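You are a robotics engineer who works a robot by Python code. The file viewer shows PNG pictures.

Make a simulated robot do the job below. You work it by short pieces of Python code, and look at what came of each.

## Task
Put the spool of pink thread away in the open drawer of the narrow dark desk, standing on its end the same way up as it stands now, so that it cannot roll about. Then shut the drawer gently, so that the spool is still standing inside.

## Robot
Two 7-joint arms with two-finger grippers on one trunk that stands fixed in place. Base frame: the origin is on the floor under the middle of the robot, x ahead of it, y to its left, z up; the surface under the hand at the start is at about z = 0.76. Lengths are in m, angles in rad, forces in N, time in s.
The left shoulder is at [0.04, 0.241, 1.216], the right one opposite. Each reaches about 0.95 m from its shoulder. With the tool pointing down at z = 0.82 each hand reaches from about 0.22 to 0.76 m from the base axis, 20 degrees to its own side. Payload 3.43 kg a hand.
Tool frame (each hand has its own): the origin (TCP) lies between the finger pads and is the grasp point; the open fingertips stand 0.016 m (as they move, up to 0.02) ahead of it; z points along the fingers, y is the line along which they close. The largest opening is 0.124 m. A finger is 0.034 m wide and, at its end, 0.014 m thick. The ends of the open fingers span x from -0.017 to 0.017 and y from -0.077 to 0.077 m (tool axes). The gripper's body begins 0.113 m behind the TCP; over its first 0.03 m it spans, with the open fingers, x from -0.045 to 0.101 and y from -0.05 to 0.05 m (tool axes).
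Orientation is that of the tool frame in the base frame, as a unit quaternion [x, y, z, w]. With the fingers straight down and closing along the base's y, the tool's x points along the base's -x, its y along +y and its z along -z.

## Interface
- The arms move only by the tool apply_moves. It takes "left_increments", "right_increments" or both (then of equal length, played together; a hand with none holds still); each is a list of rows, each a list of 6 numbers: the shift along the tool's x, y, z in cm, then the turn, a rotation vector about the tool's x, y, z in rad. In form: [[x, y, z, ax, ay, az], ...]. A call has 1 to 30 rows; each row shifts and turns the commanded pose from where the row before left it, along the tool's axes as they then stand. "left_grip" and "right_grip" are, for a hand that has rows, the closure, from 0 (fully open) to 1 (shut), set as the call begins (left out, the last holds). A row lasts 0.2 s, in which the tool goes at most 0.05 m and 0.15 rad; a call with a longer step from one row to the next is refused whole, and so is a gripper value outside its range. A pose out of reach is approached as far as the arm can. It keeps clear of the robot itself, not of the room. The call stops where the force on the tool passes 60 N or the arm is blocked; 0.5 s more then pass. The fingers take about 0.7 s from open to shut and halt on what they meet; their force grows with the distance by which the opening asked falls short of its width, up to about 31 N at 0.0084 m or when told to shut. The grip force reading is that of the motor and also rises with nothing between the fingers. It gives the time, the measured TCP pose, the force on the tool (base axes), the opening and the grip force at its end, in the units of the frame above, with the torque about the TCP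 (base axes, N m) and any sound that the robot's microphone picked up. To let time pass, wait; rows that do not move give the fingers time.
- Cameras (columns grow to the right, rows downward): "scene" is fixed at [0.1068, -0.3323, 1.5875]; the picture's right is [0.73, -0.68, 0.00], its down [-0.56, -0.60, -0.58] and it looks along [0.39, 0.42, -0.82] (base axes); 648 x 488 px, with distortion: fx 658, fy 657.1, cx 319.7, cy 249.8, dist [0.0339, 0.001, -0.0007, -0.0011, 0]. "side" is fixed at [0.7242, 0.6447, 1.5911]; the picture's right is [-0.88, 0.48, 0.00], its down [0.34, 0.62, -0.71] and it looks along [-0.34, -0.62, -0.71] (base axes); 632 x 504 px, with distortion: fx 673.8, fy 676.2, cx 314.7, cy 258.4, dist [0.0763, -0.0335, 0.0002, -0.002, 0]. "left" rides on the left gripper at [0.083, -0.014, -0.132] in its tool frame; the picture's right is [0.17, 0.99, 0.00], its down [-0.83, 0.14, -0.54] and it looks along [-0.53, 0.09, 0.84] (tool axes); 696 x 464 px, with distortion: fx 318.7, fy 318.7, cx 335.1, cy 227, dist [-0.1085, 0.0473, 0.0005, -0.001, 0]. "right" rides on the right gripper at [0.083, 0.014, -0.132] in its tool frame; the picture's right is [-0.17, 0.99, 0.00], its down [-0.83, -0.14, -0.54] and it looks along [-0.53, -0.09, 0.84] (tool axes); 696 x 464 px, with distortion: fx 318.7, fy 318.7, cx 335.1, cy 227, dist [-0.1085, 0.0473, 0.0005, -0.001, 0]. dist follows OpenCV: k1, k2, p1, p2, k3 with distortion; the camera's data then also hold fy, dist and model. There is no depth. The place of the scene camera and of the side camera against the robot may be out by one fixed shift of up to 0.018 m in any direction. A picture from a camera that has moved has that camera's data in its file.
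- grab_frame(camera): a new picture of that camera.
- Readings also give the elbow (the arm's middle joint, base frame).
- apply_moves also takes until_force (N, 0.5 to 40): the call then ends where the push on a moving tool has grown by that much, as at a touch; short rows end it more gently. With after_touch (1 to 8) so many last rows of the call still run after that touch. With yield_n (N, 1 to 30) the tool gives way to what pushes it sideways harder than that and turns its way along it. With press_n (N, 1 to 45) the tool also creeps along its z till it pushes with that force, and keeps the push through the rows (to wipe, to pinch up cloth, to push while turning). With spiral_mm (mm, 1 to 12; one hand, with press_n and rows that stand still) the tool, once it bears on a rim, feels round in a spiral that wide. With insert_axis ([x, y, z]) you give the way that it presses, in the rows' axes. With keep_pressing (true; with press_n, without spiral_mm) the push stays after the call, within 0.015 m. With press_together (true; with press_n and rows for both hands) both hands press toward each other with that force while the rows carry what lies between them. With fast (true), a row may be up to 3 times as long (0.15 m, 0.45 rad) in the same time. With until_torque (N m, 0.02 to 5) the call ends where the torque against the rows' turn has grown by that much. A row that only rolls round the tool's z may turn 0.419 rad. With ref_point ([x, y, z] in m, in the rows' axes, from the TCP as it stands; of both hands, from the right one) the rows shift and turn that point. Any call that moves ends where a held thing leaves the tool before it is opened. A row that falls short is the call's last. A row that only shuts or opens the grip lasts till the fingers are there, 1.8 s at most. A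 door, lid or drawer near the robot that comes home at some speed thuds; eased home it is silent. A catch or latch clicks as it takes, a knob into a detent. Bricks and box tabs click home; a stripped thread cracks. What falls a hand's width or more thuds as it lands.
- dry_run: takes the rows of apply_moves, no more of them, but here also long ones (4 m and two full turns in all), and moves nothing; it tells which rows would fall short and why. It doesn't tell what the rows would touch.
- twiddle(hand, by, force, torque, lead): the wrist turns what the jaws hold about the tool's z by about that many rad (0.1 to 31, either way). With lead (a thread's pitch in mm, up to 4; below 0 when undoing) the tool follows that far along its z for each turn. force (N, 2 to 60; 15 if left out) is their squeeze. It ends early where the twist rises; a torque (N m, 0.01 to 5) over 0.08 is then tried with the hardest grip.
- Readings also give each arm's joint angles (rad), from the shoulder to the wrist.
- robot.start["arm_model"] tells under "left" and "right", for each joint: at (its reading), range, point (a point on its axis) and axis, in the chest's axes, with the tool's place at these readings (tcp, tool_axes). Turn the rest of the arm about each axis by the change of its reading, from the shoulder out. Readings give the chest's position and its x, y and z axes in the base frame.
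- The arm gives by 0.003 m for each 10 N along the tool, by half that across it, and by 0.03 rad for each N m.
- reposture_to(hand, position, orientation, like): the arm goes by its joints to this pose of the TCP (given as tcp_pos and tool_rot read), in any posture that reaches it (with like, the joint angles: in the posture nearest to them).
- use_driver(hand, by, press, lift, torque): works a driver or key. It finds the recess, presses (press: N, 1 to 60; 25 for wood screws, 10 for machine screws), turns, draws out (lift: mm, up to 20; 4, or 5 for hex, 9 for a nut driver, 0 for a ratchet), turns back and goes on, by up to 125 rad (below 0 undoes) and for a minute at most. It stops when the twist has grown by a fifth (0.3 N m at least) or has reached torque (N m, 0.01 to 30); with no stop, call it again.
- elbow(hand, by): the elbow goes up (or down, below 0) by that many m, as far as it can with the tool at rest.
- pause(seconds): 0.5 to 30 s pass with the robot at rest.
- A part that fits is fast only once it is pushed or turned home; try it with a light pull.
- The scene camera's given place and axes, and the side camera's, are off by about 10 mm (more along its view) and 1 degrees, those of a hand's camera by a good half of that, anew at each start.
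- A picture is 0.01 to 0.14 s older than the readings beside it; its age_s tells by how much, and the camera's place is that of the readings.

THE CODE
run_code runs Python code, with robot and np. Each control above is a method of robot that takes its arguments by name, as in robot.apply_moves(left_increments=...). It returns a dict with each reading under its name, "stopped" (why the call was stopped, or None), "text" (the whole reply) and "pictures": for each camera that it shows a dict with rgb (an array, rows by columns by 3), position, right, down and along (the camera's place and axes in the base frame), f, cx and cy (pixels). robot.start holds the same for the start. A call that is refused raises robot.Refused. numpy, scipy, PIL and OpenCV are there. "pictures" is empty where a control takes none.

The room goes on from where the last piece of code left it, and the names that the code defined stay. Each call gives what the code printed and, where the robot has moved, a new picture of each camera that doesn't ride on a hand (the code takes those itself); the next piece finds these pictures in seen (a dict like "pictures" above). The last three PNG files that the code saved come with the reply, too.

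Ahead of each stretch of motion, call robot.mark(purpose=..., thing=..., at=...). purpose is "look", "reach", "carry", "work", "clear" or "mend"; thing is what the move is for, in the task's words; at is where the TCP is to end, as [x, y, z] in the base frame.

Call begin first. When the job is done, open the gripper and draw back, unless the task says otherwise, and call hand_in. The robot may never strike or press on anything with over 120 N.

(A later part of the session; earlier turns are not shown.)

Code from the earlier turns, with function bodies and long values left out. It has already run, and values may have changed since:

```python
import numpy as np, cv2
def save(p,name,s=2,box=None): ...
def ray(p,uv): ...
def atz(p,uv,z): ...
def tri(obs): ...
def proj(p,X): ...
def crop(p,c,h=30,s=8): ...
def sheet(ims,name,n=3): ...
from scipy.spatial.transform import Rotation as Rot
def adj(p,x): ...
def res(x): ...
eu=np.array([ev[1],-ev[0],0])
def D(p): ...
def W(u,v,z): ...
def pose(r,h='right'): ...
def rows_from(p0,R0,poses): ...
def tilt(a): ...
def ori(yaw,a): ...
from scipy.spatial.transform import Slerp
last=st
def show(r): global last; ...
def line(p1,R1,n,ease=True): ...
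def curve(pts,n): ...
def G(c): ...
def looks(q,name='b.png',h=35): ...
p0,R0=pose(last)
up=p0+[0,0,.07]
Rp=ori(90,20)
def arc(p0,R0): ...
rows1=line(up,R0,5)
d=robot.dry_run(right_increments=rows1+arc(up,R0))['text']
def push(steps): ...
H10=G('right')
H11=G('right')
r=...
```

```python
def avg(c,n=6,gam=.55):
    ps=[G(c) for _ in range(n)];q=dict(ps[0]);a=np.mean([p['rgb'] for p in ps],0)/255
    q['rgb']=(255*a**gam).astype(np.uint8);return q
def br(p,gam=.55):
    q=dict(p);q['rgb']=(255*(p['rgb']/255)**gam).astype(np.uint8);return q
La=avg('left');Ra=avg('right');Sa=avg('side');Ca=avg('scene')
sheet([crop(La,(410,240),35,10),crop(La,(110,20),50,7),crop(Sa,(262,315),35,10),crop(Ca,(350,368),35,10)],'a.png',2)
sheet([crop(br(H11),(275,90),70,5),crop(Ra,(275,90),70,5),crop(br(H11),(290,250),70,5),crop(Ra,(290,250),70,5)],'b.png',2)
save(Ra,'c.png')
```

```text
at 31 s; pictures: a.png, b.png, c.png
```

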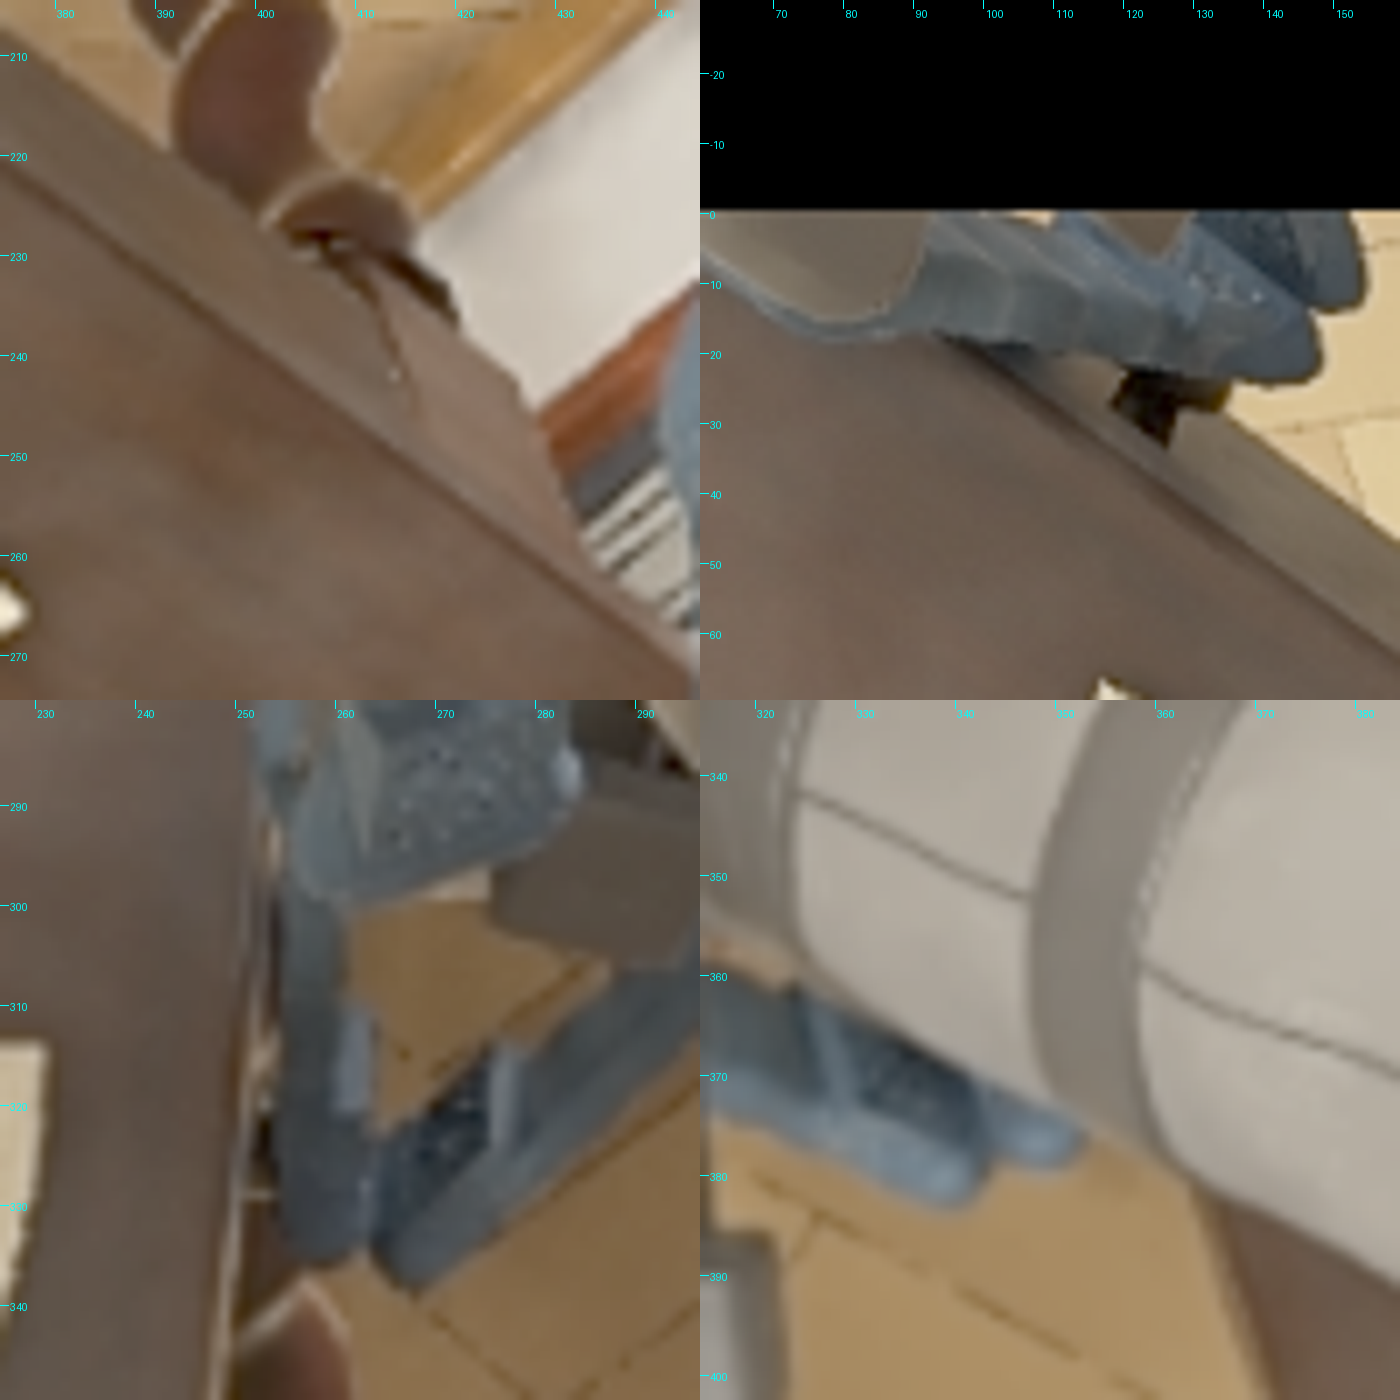

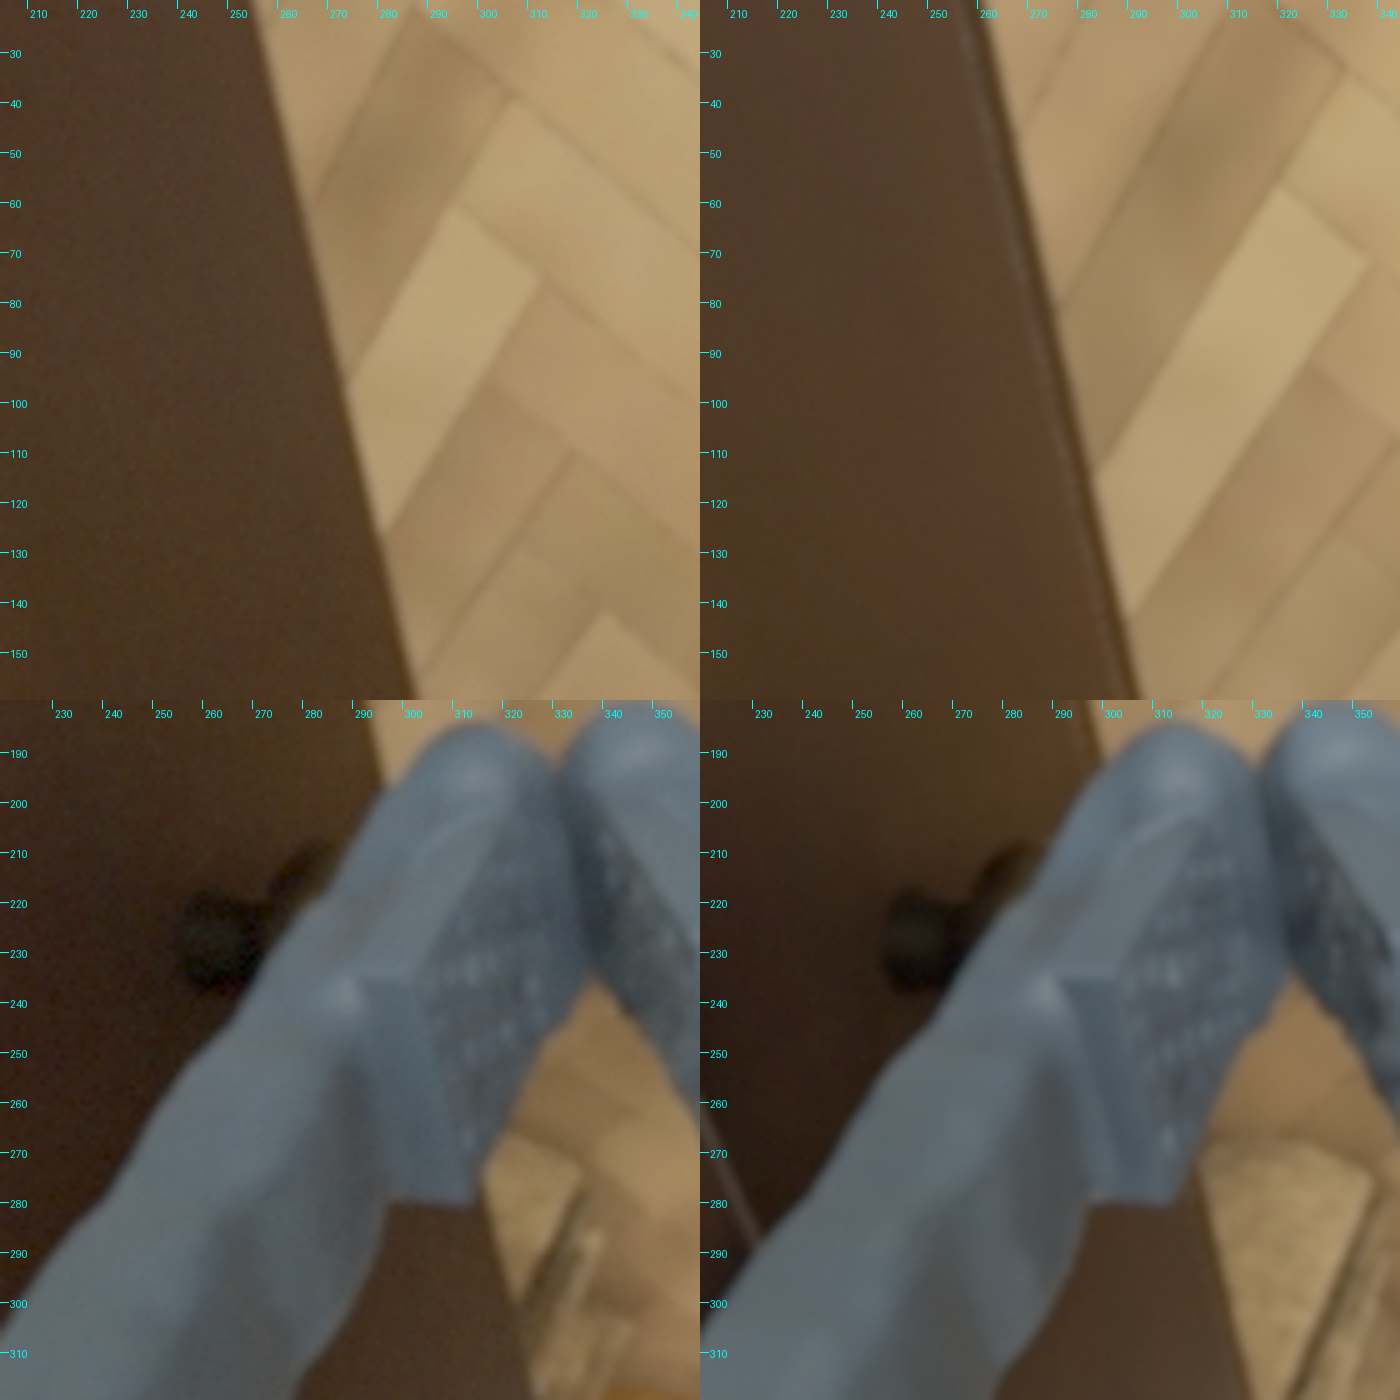

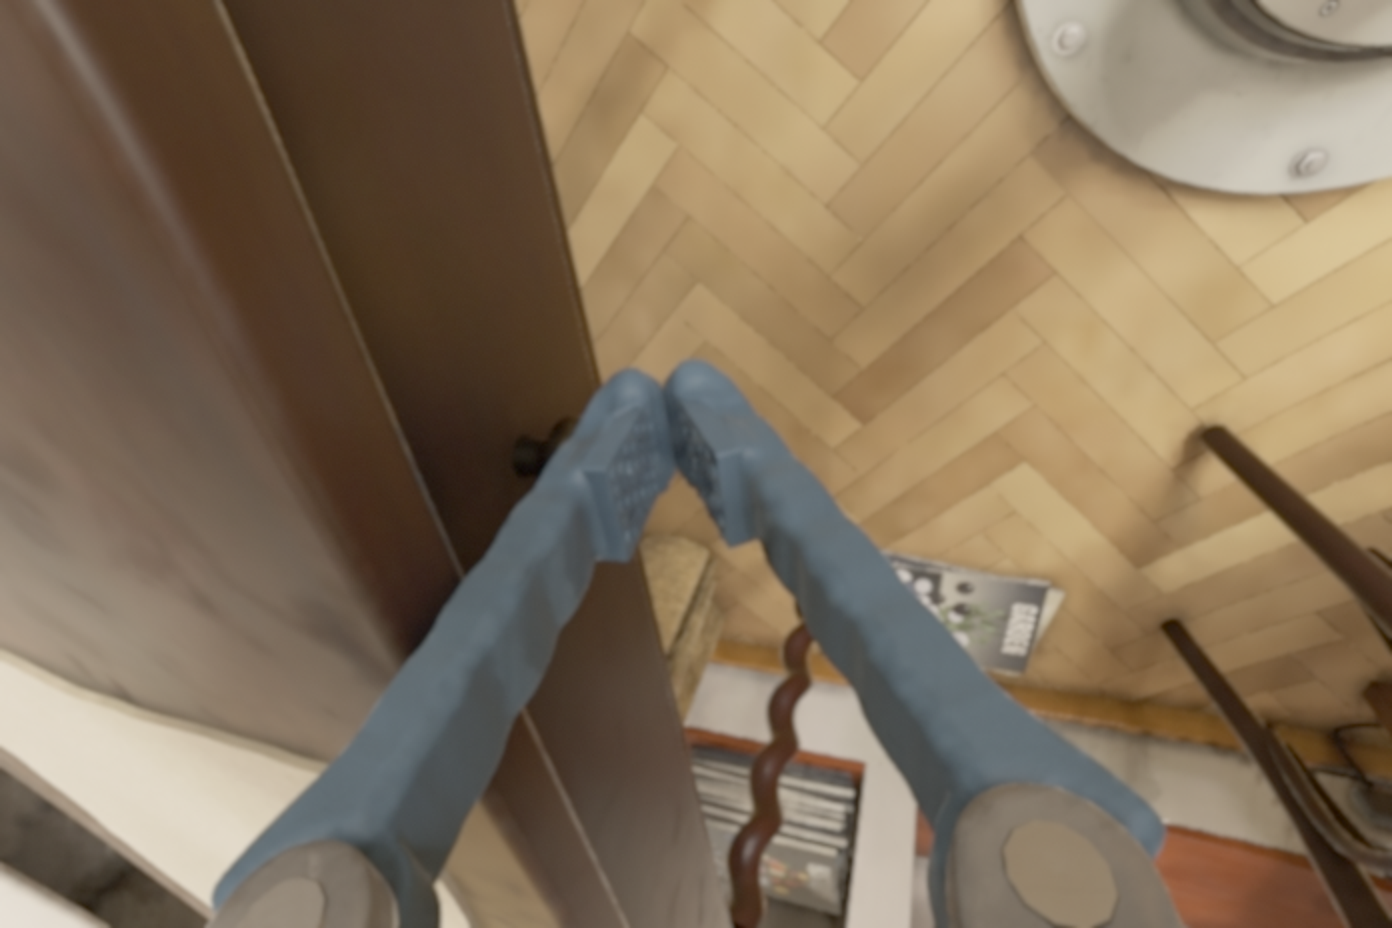

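```python
robot.mark(purpose='work',thing='drawer of the narrow dark desk',at=W(-.013,.002,.685).tolist())
r=robot.apply_moves(right_increments=push([.07]*5),until_force=5);show(r)
Rb=avg('right');Lb=avg('left')
sheet([crop(Ra,(275,90),70,5),crop(Rb,(275,90),70,5),crop(La,(410,240),35,10),crop(Lb,(410,240),35,10)],'a.png',2)
```

```text
t 33.0 stop stopped in row 5 (right hand): the force on the tool changed by as much as was asked; the commanded pose now lies on the row's line, as far along as the tool got p [ 0.4256 -0.047   0.6853] D [-0.0146  0.0012  0.6853] q [-0.496  0.851 -0.15   0.086] F [-2.2, 1.9, -0.1] T [0.03, -0.02, -0.02] w 0.0 gf 27.6 j [1.136, 0.265, -1.969, 1.761, 1.258, -1.695, 1.225] elb [0.3612, -0.3082, 1.0538]
  > right joints allow a turn about the tool's z of: [2.793, -4.363]
  > stopped in row 5 (right hand): the force on the tool changed by as much as was asked; the commanded pose now lies on the row's line, as far along as the tool got
at 33 s; pictures: scene, side, a.png
```

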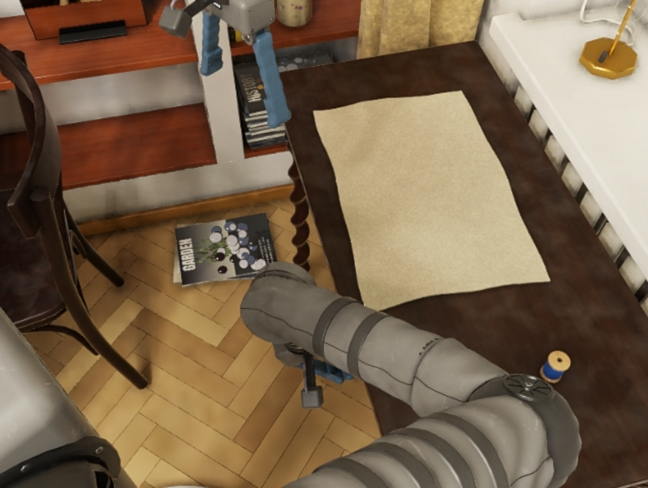

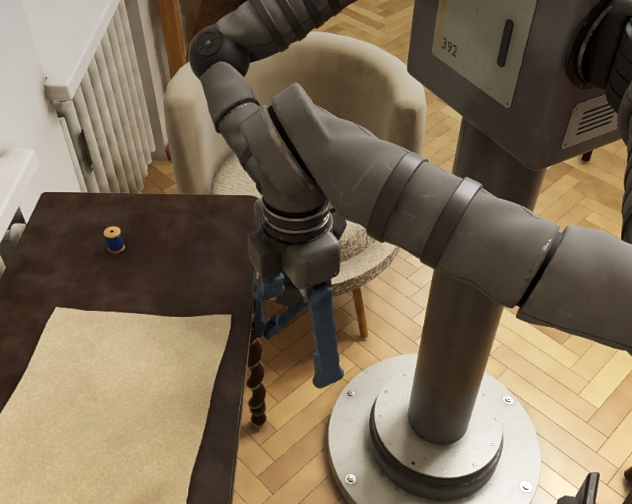

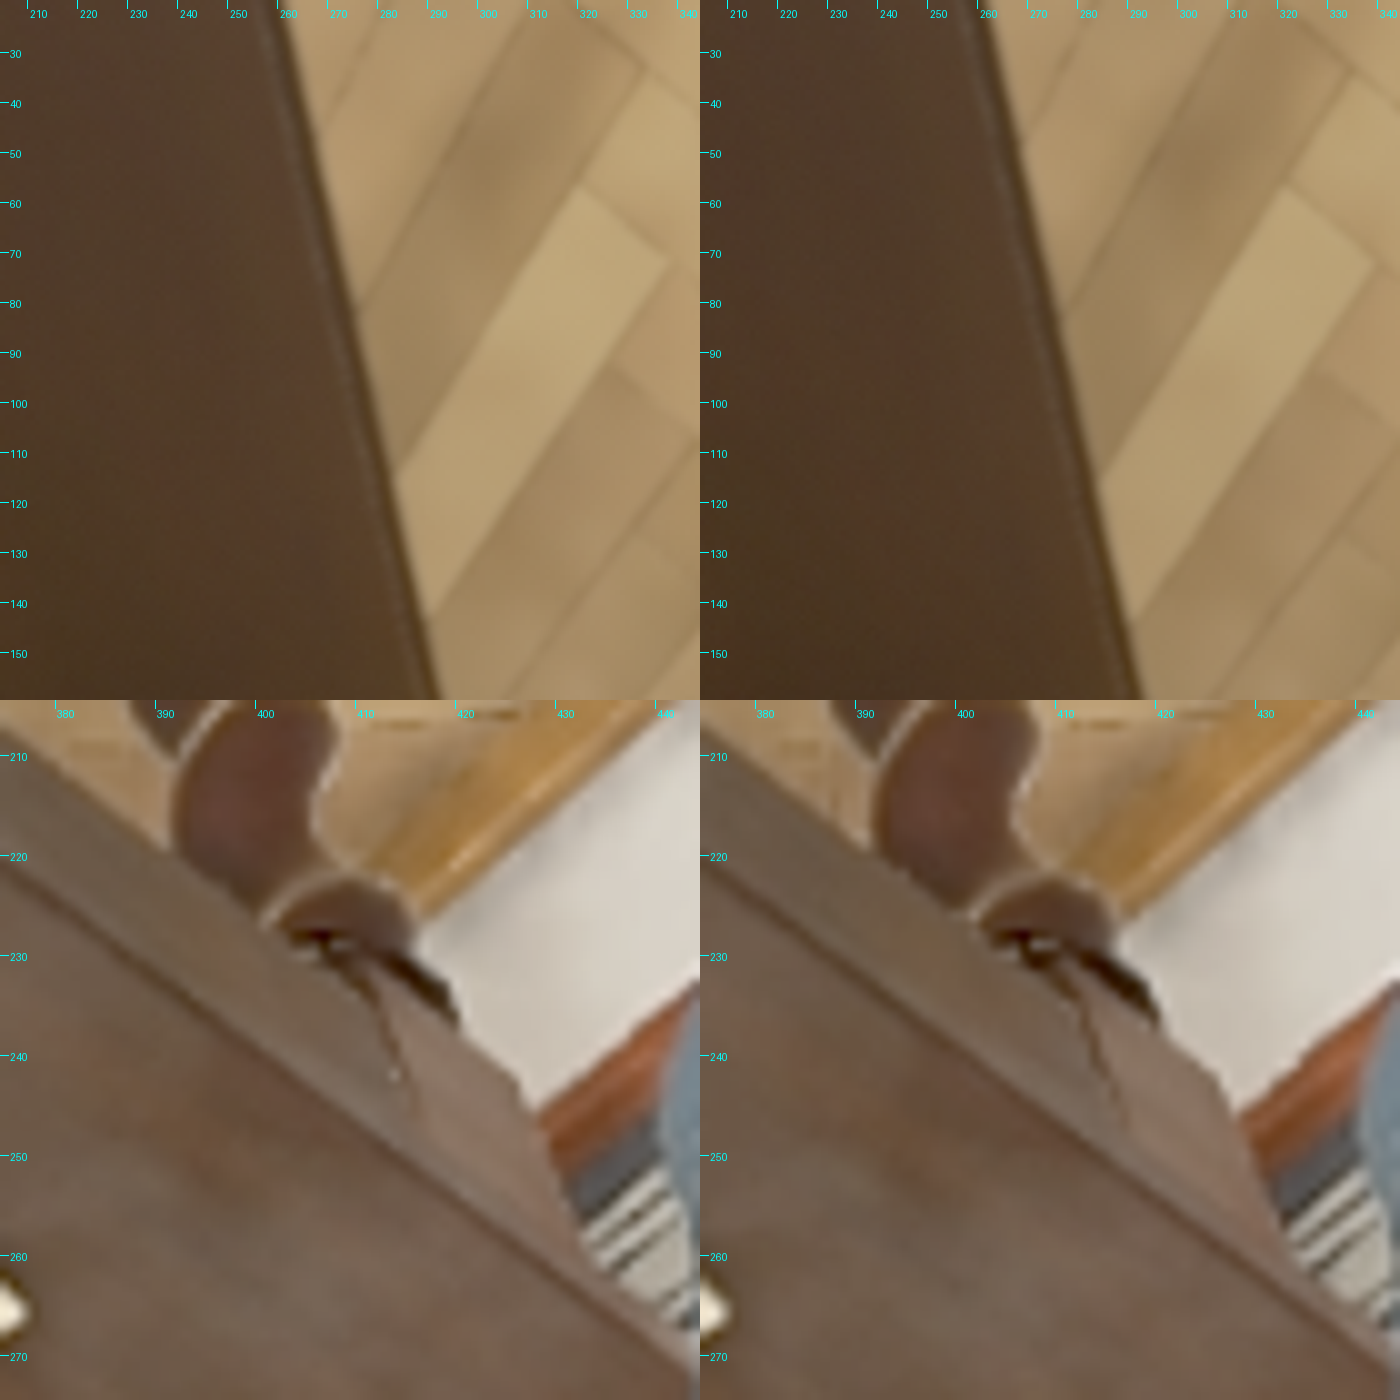

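```python
p0,R0=pose(last)
end=W(-.13,-.06,.86)
pts,ss=curve([p0,W(-.055,0,.695),W(-.10,-.015,.75),end],12)
rows=rows_from(p0,R0,[(q,R0) for q in pts])
k=next(i for i,q in enumerate(pts) if D(q)[0]<-.095)+1
d=robot.dry_run(right_increments=rows)['text'];print(d,k)
if 'every row' in d:
    robot.mark(purpose='clear',thing='drawer of the narrow dark desk',at=end.tolist())
    r=robot.apply_moves(right_increments=rows[:k]);show(r)
    r=robot.apply_moves(right_increments=rows[k:],right_grip=0.0);show(r)
    save(avg('right',2,.7),'a.png');sheet([crop(Lb,(410,240),35,10),crop(avg('left'),(410,240),35,10)],'b.png',2)
```

```text
every row is in reach 6
t 34.8 stop None p [ 0.3412 -0.0187  0.7515] D [-0.1019 -0.0161  0.7515] q [-0.4959  0.8509 -0.15    0.087 ] F [-0.5, -0.3, 0.4] T [0.03, 0.0, -0.03] w 0.0 gf 27.1 j [1.215, 0.178, -1.991, 2.039, 1.475, -1.977, 1.618] elb [0.379, -0.2796, 1.0753]
  > right joints allow a turn about the tool's z of: [1.396, -4.538]
t 36.5 stop None p [ 0.2939 -0.0425  0.8576] D [-0.1312 -0.0603  0.8576] q [-0.4932  0.8524 -0.1501  0.087 ] F [0.1, -0.1, -1.2] T [0.01, -0.01, 0.02] w 0.1242 gf 0.0 j [1.473, 0.157, -1.957, 2.356, 1.796, -2.084, 1.916] elb [0.4032, -0.2729, 1.1684]
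  > right joints allow a turn about the tool's z of: [1.047, -5.236]
at 36 s; pictures: scene, side, a.png, b.png
```

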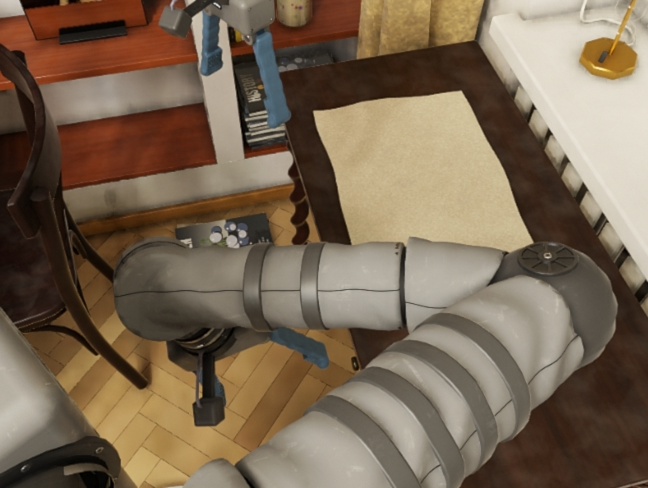

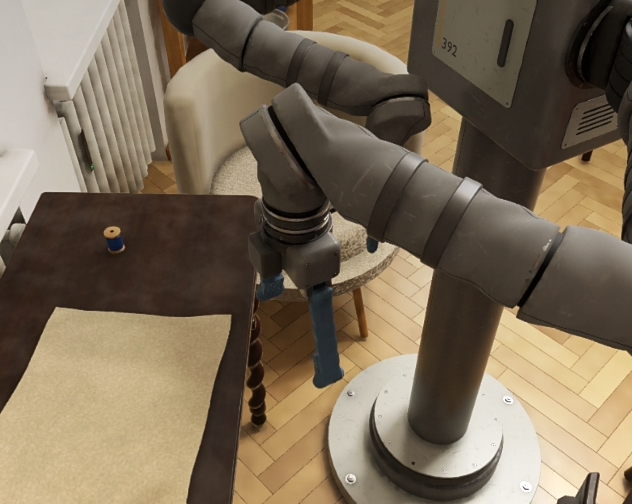

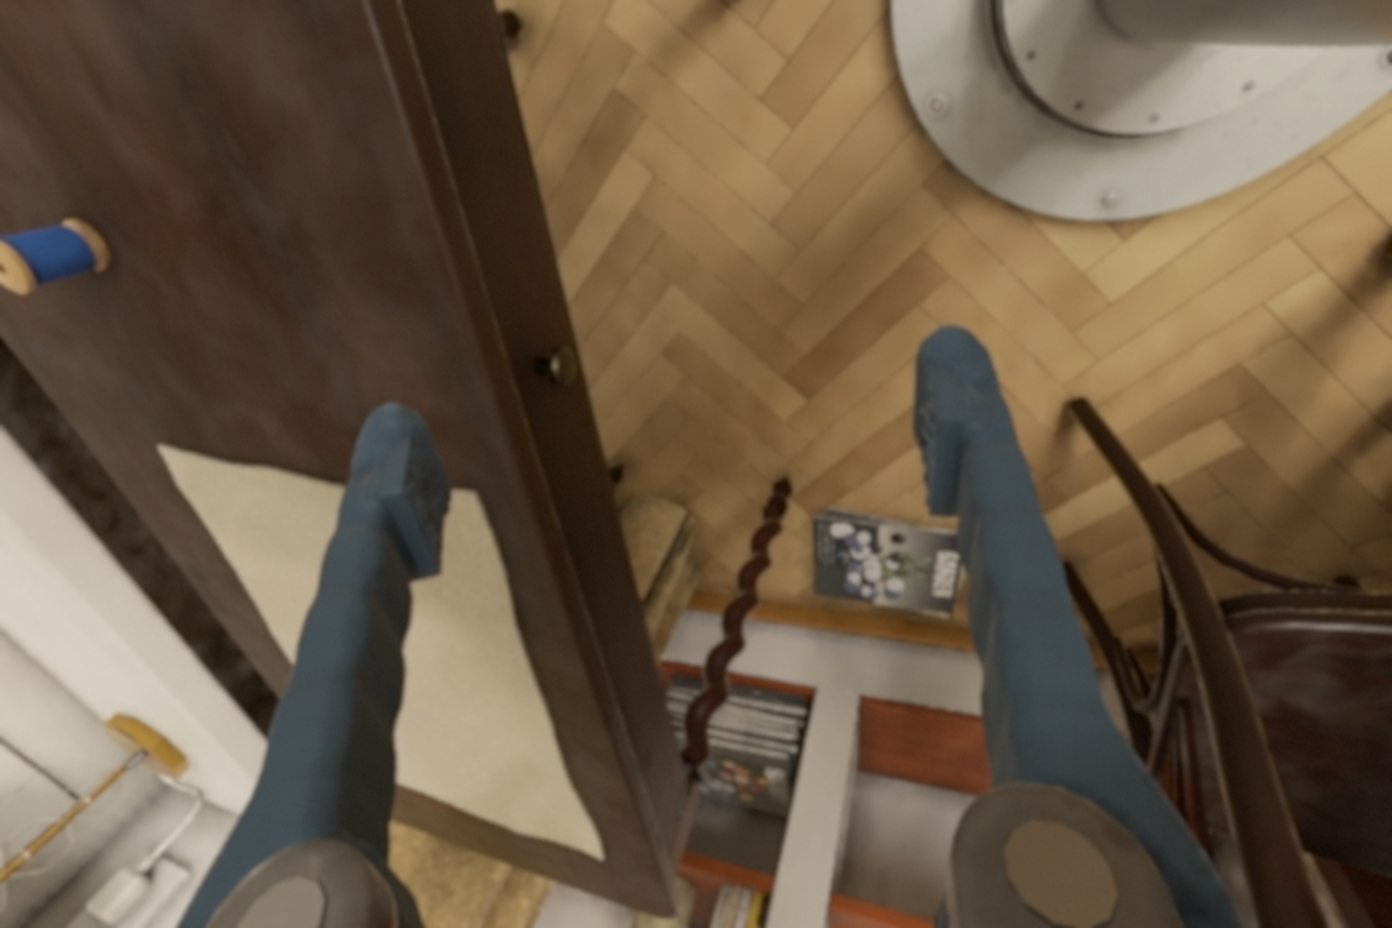

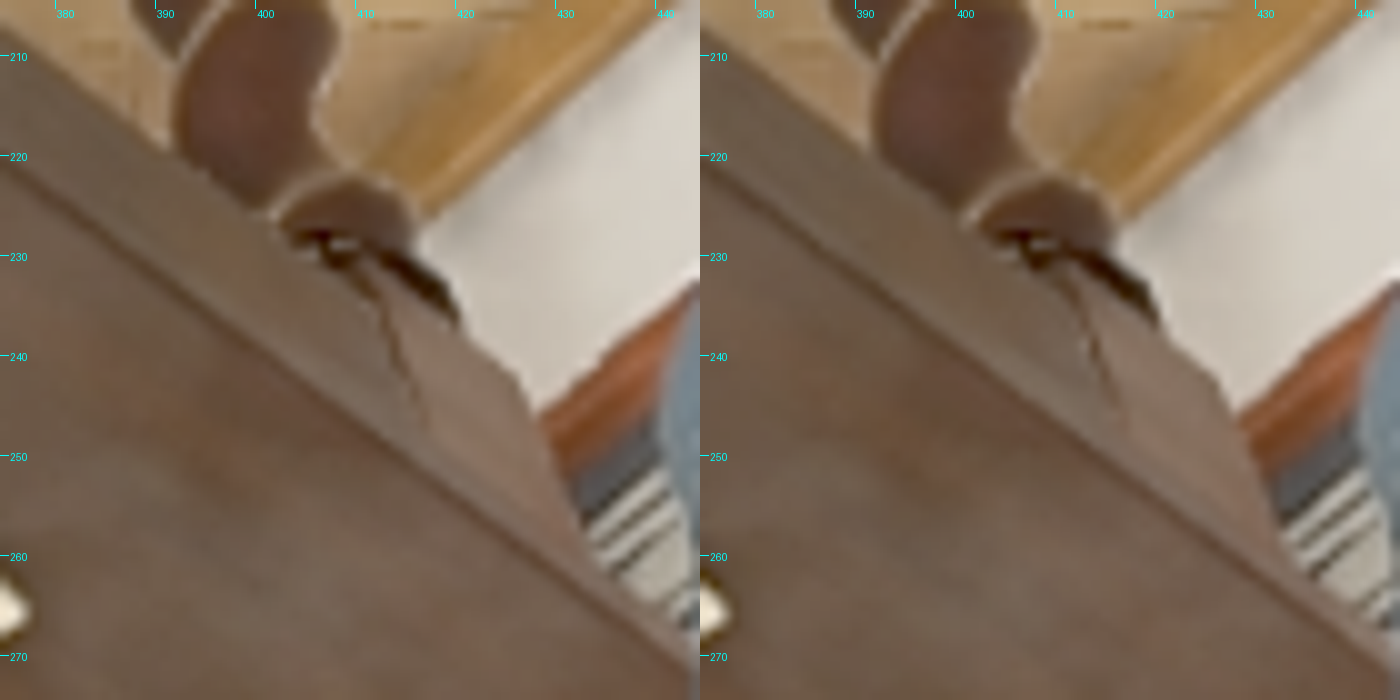

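Request:
hand_in()

```text
Handed in.
```

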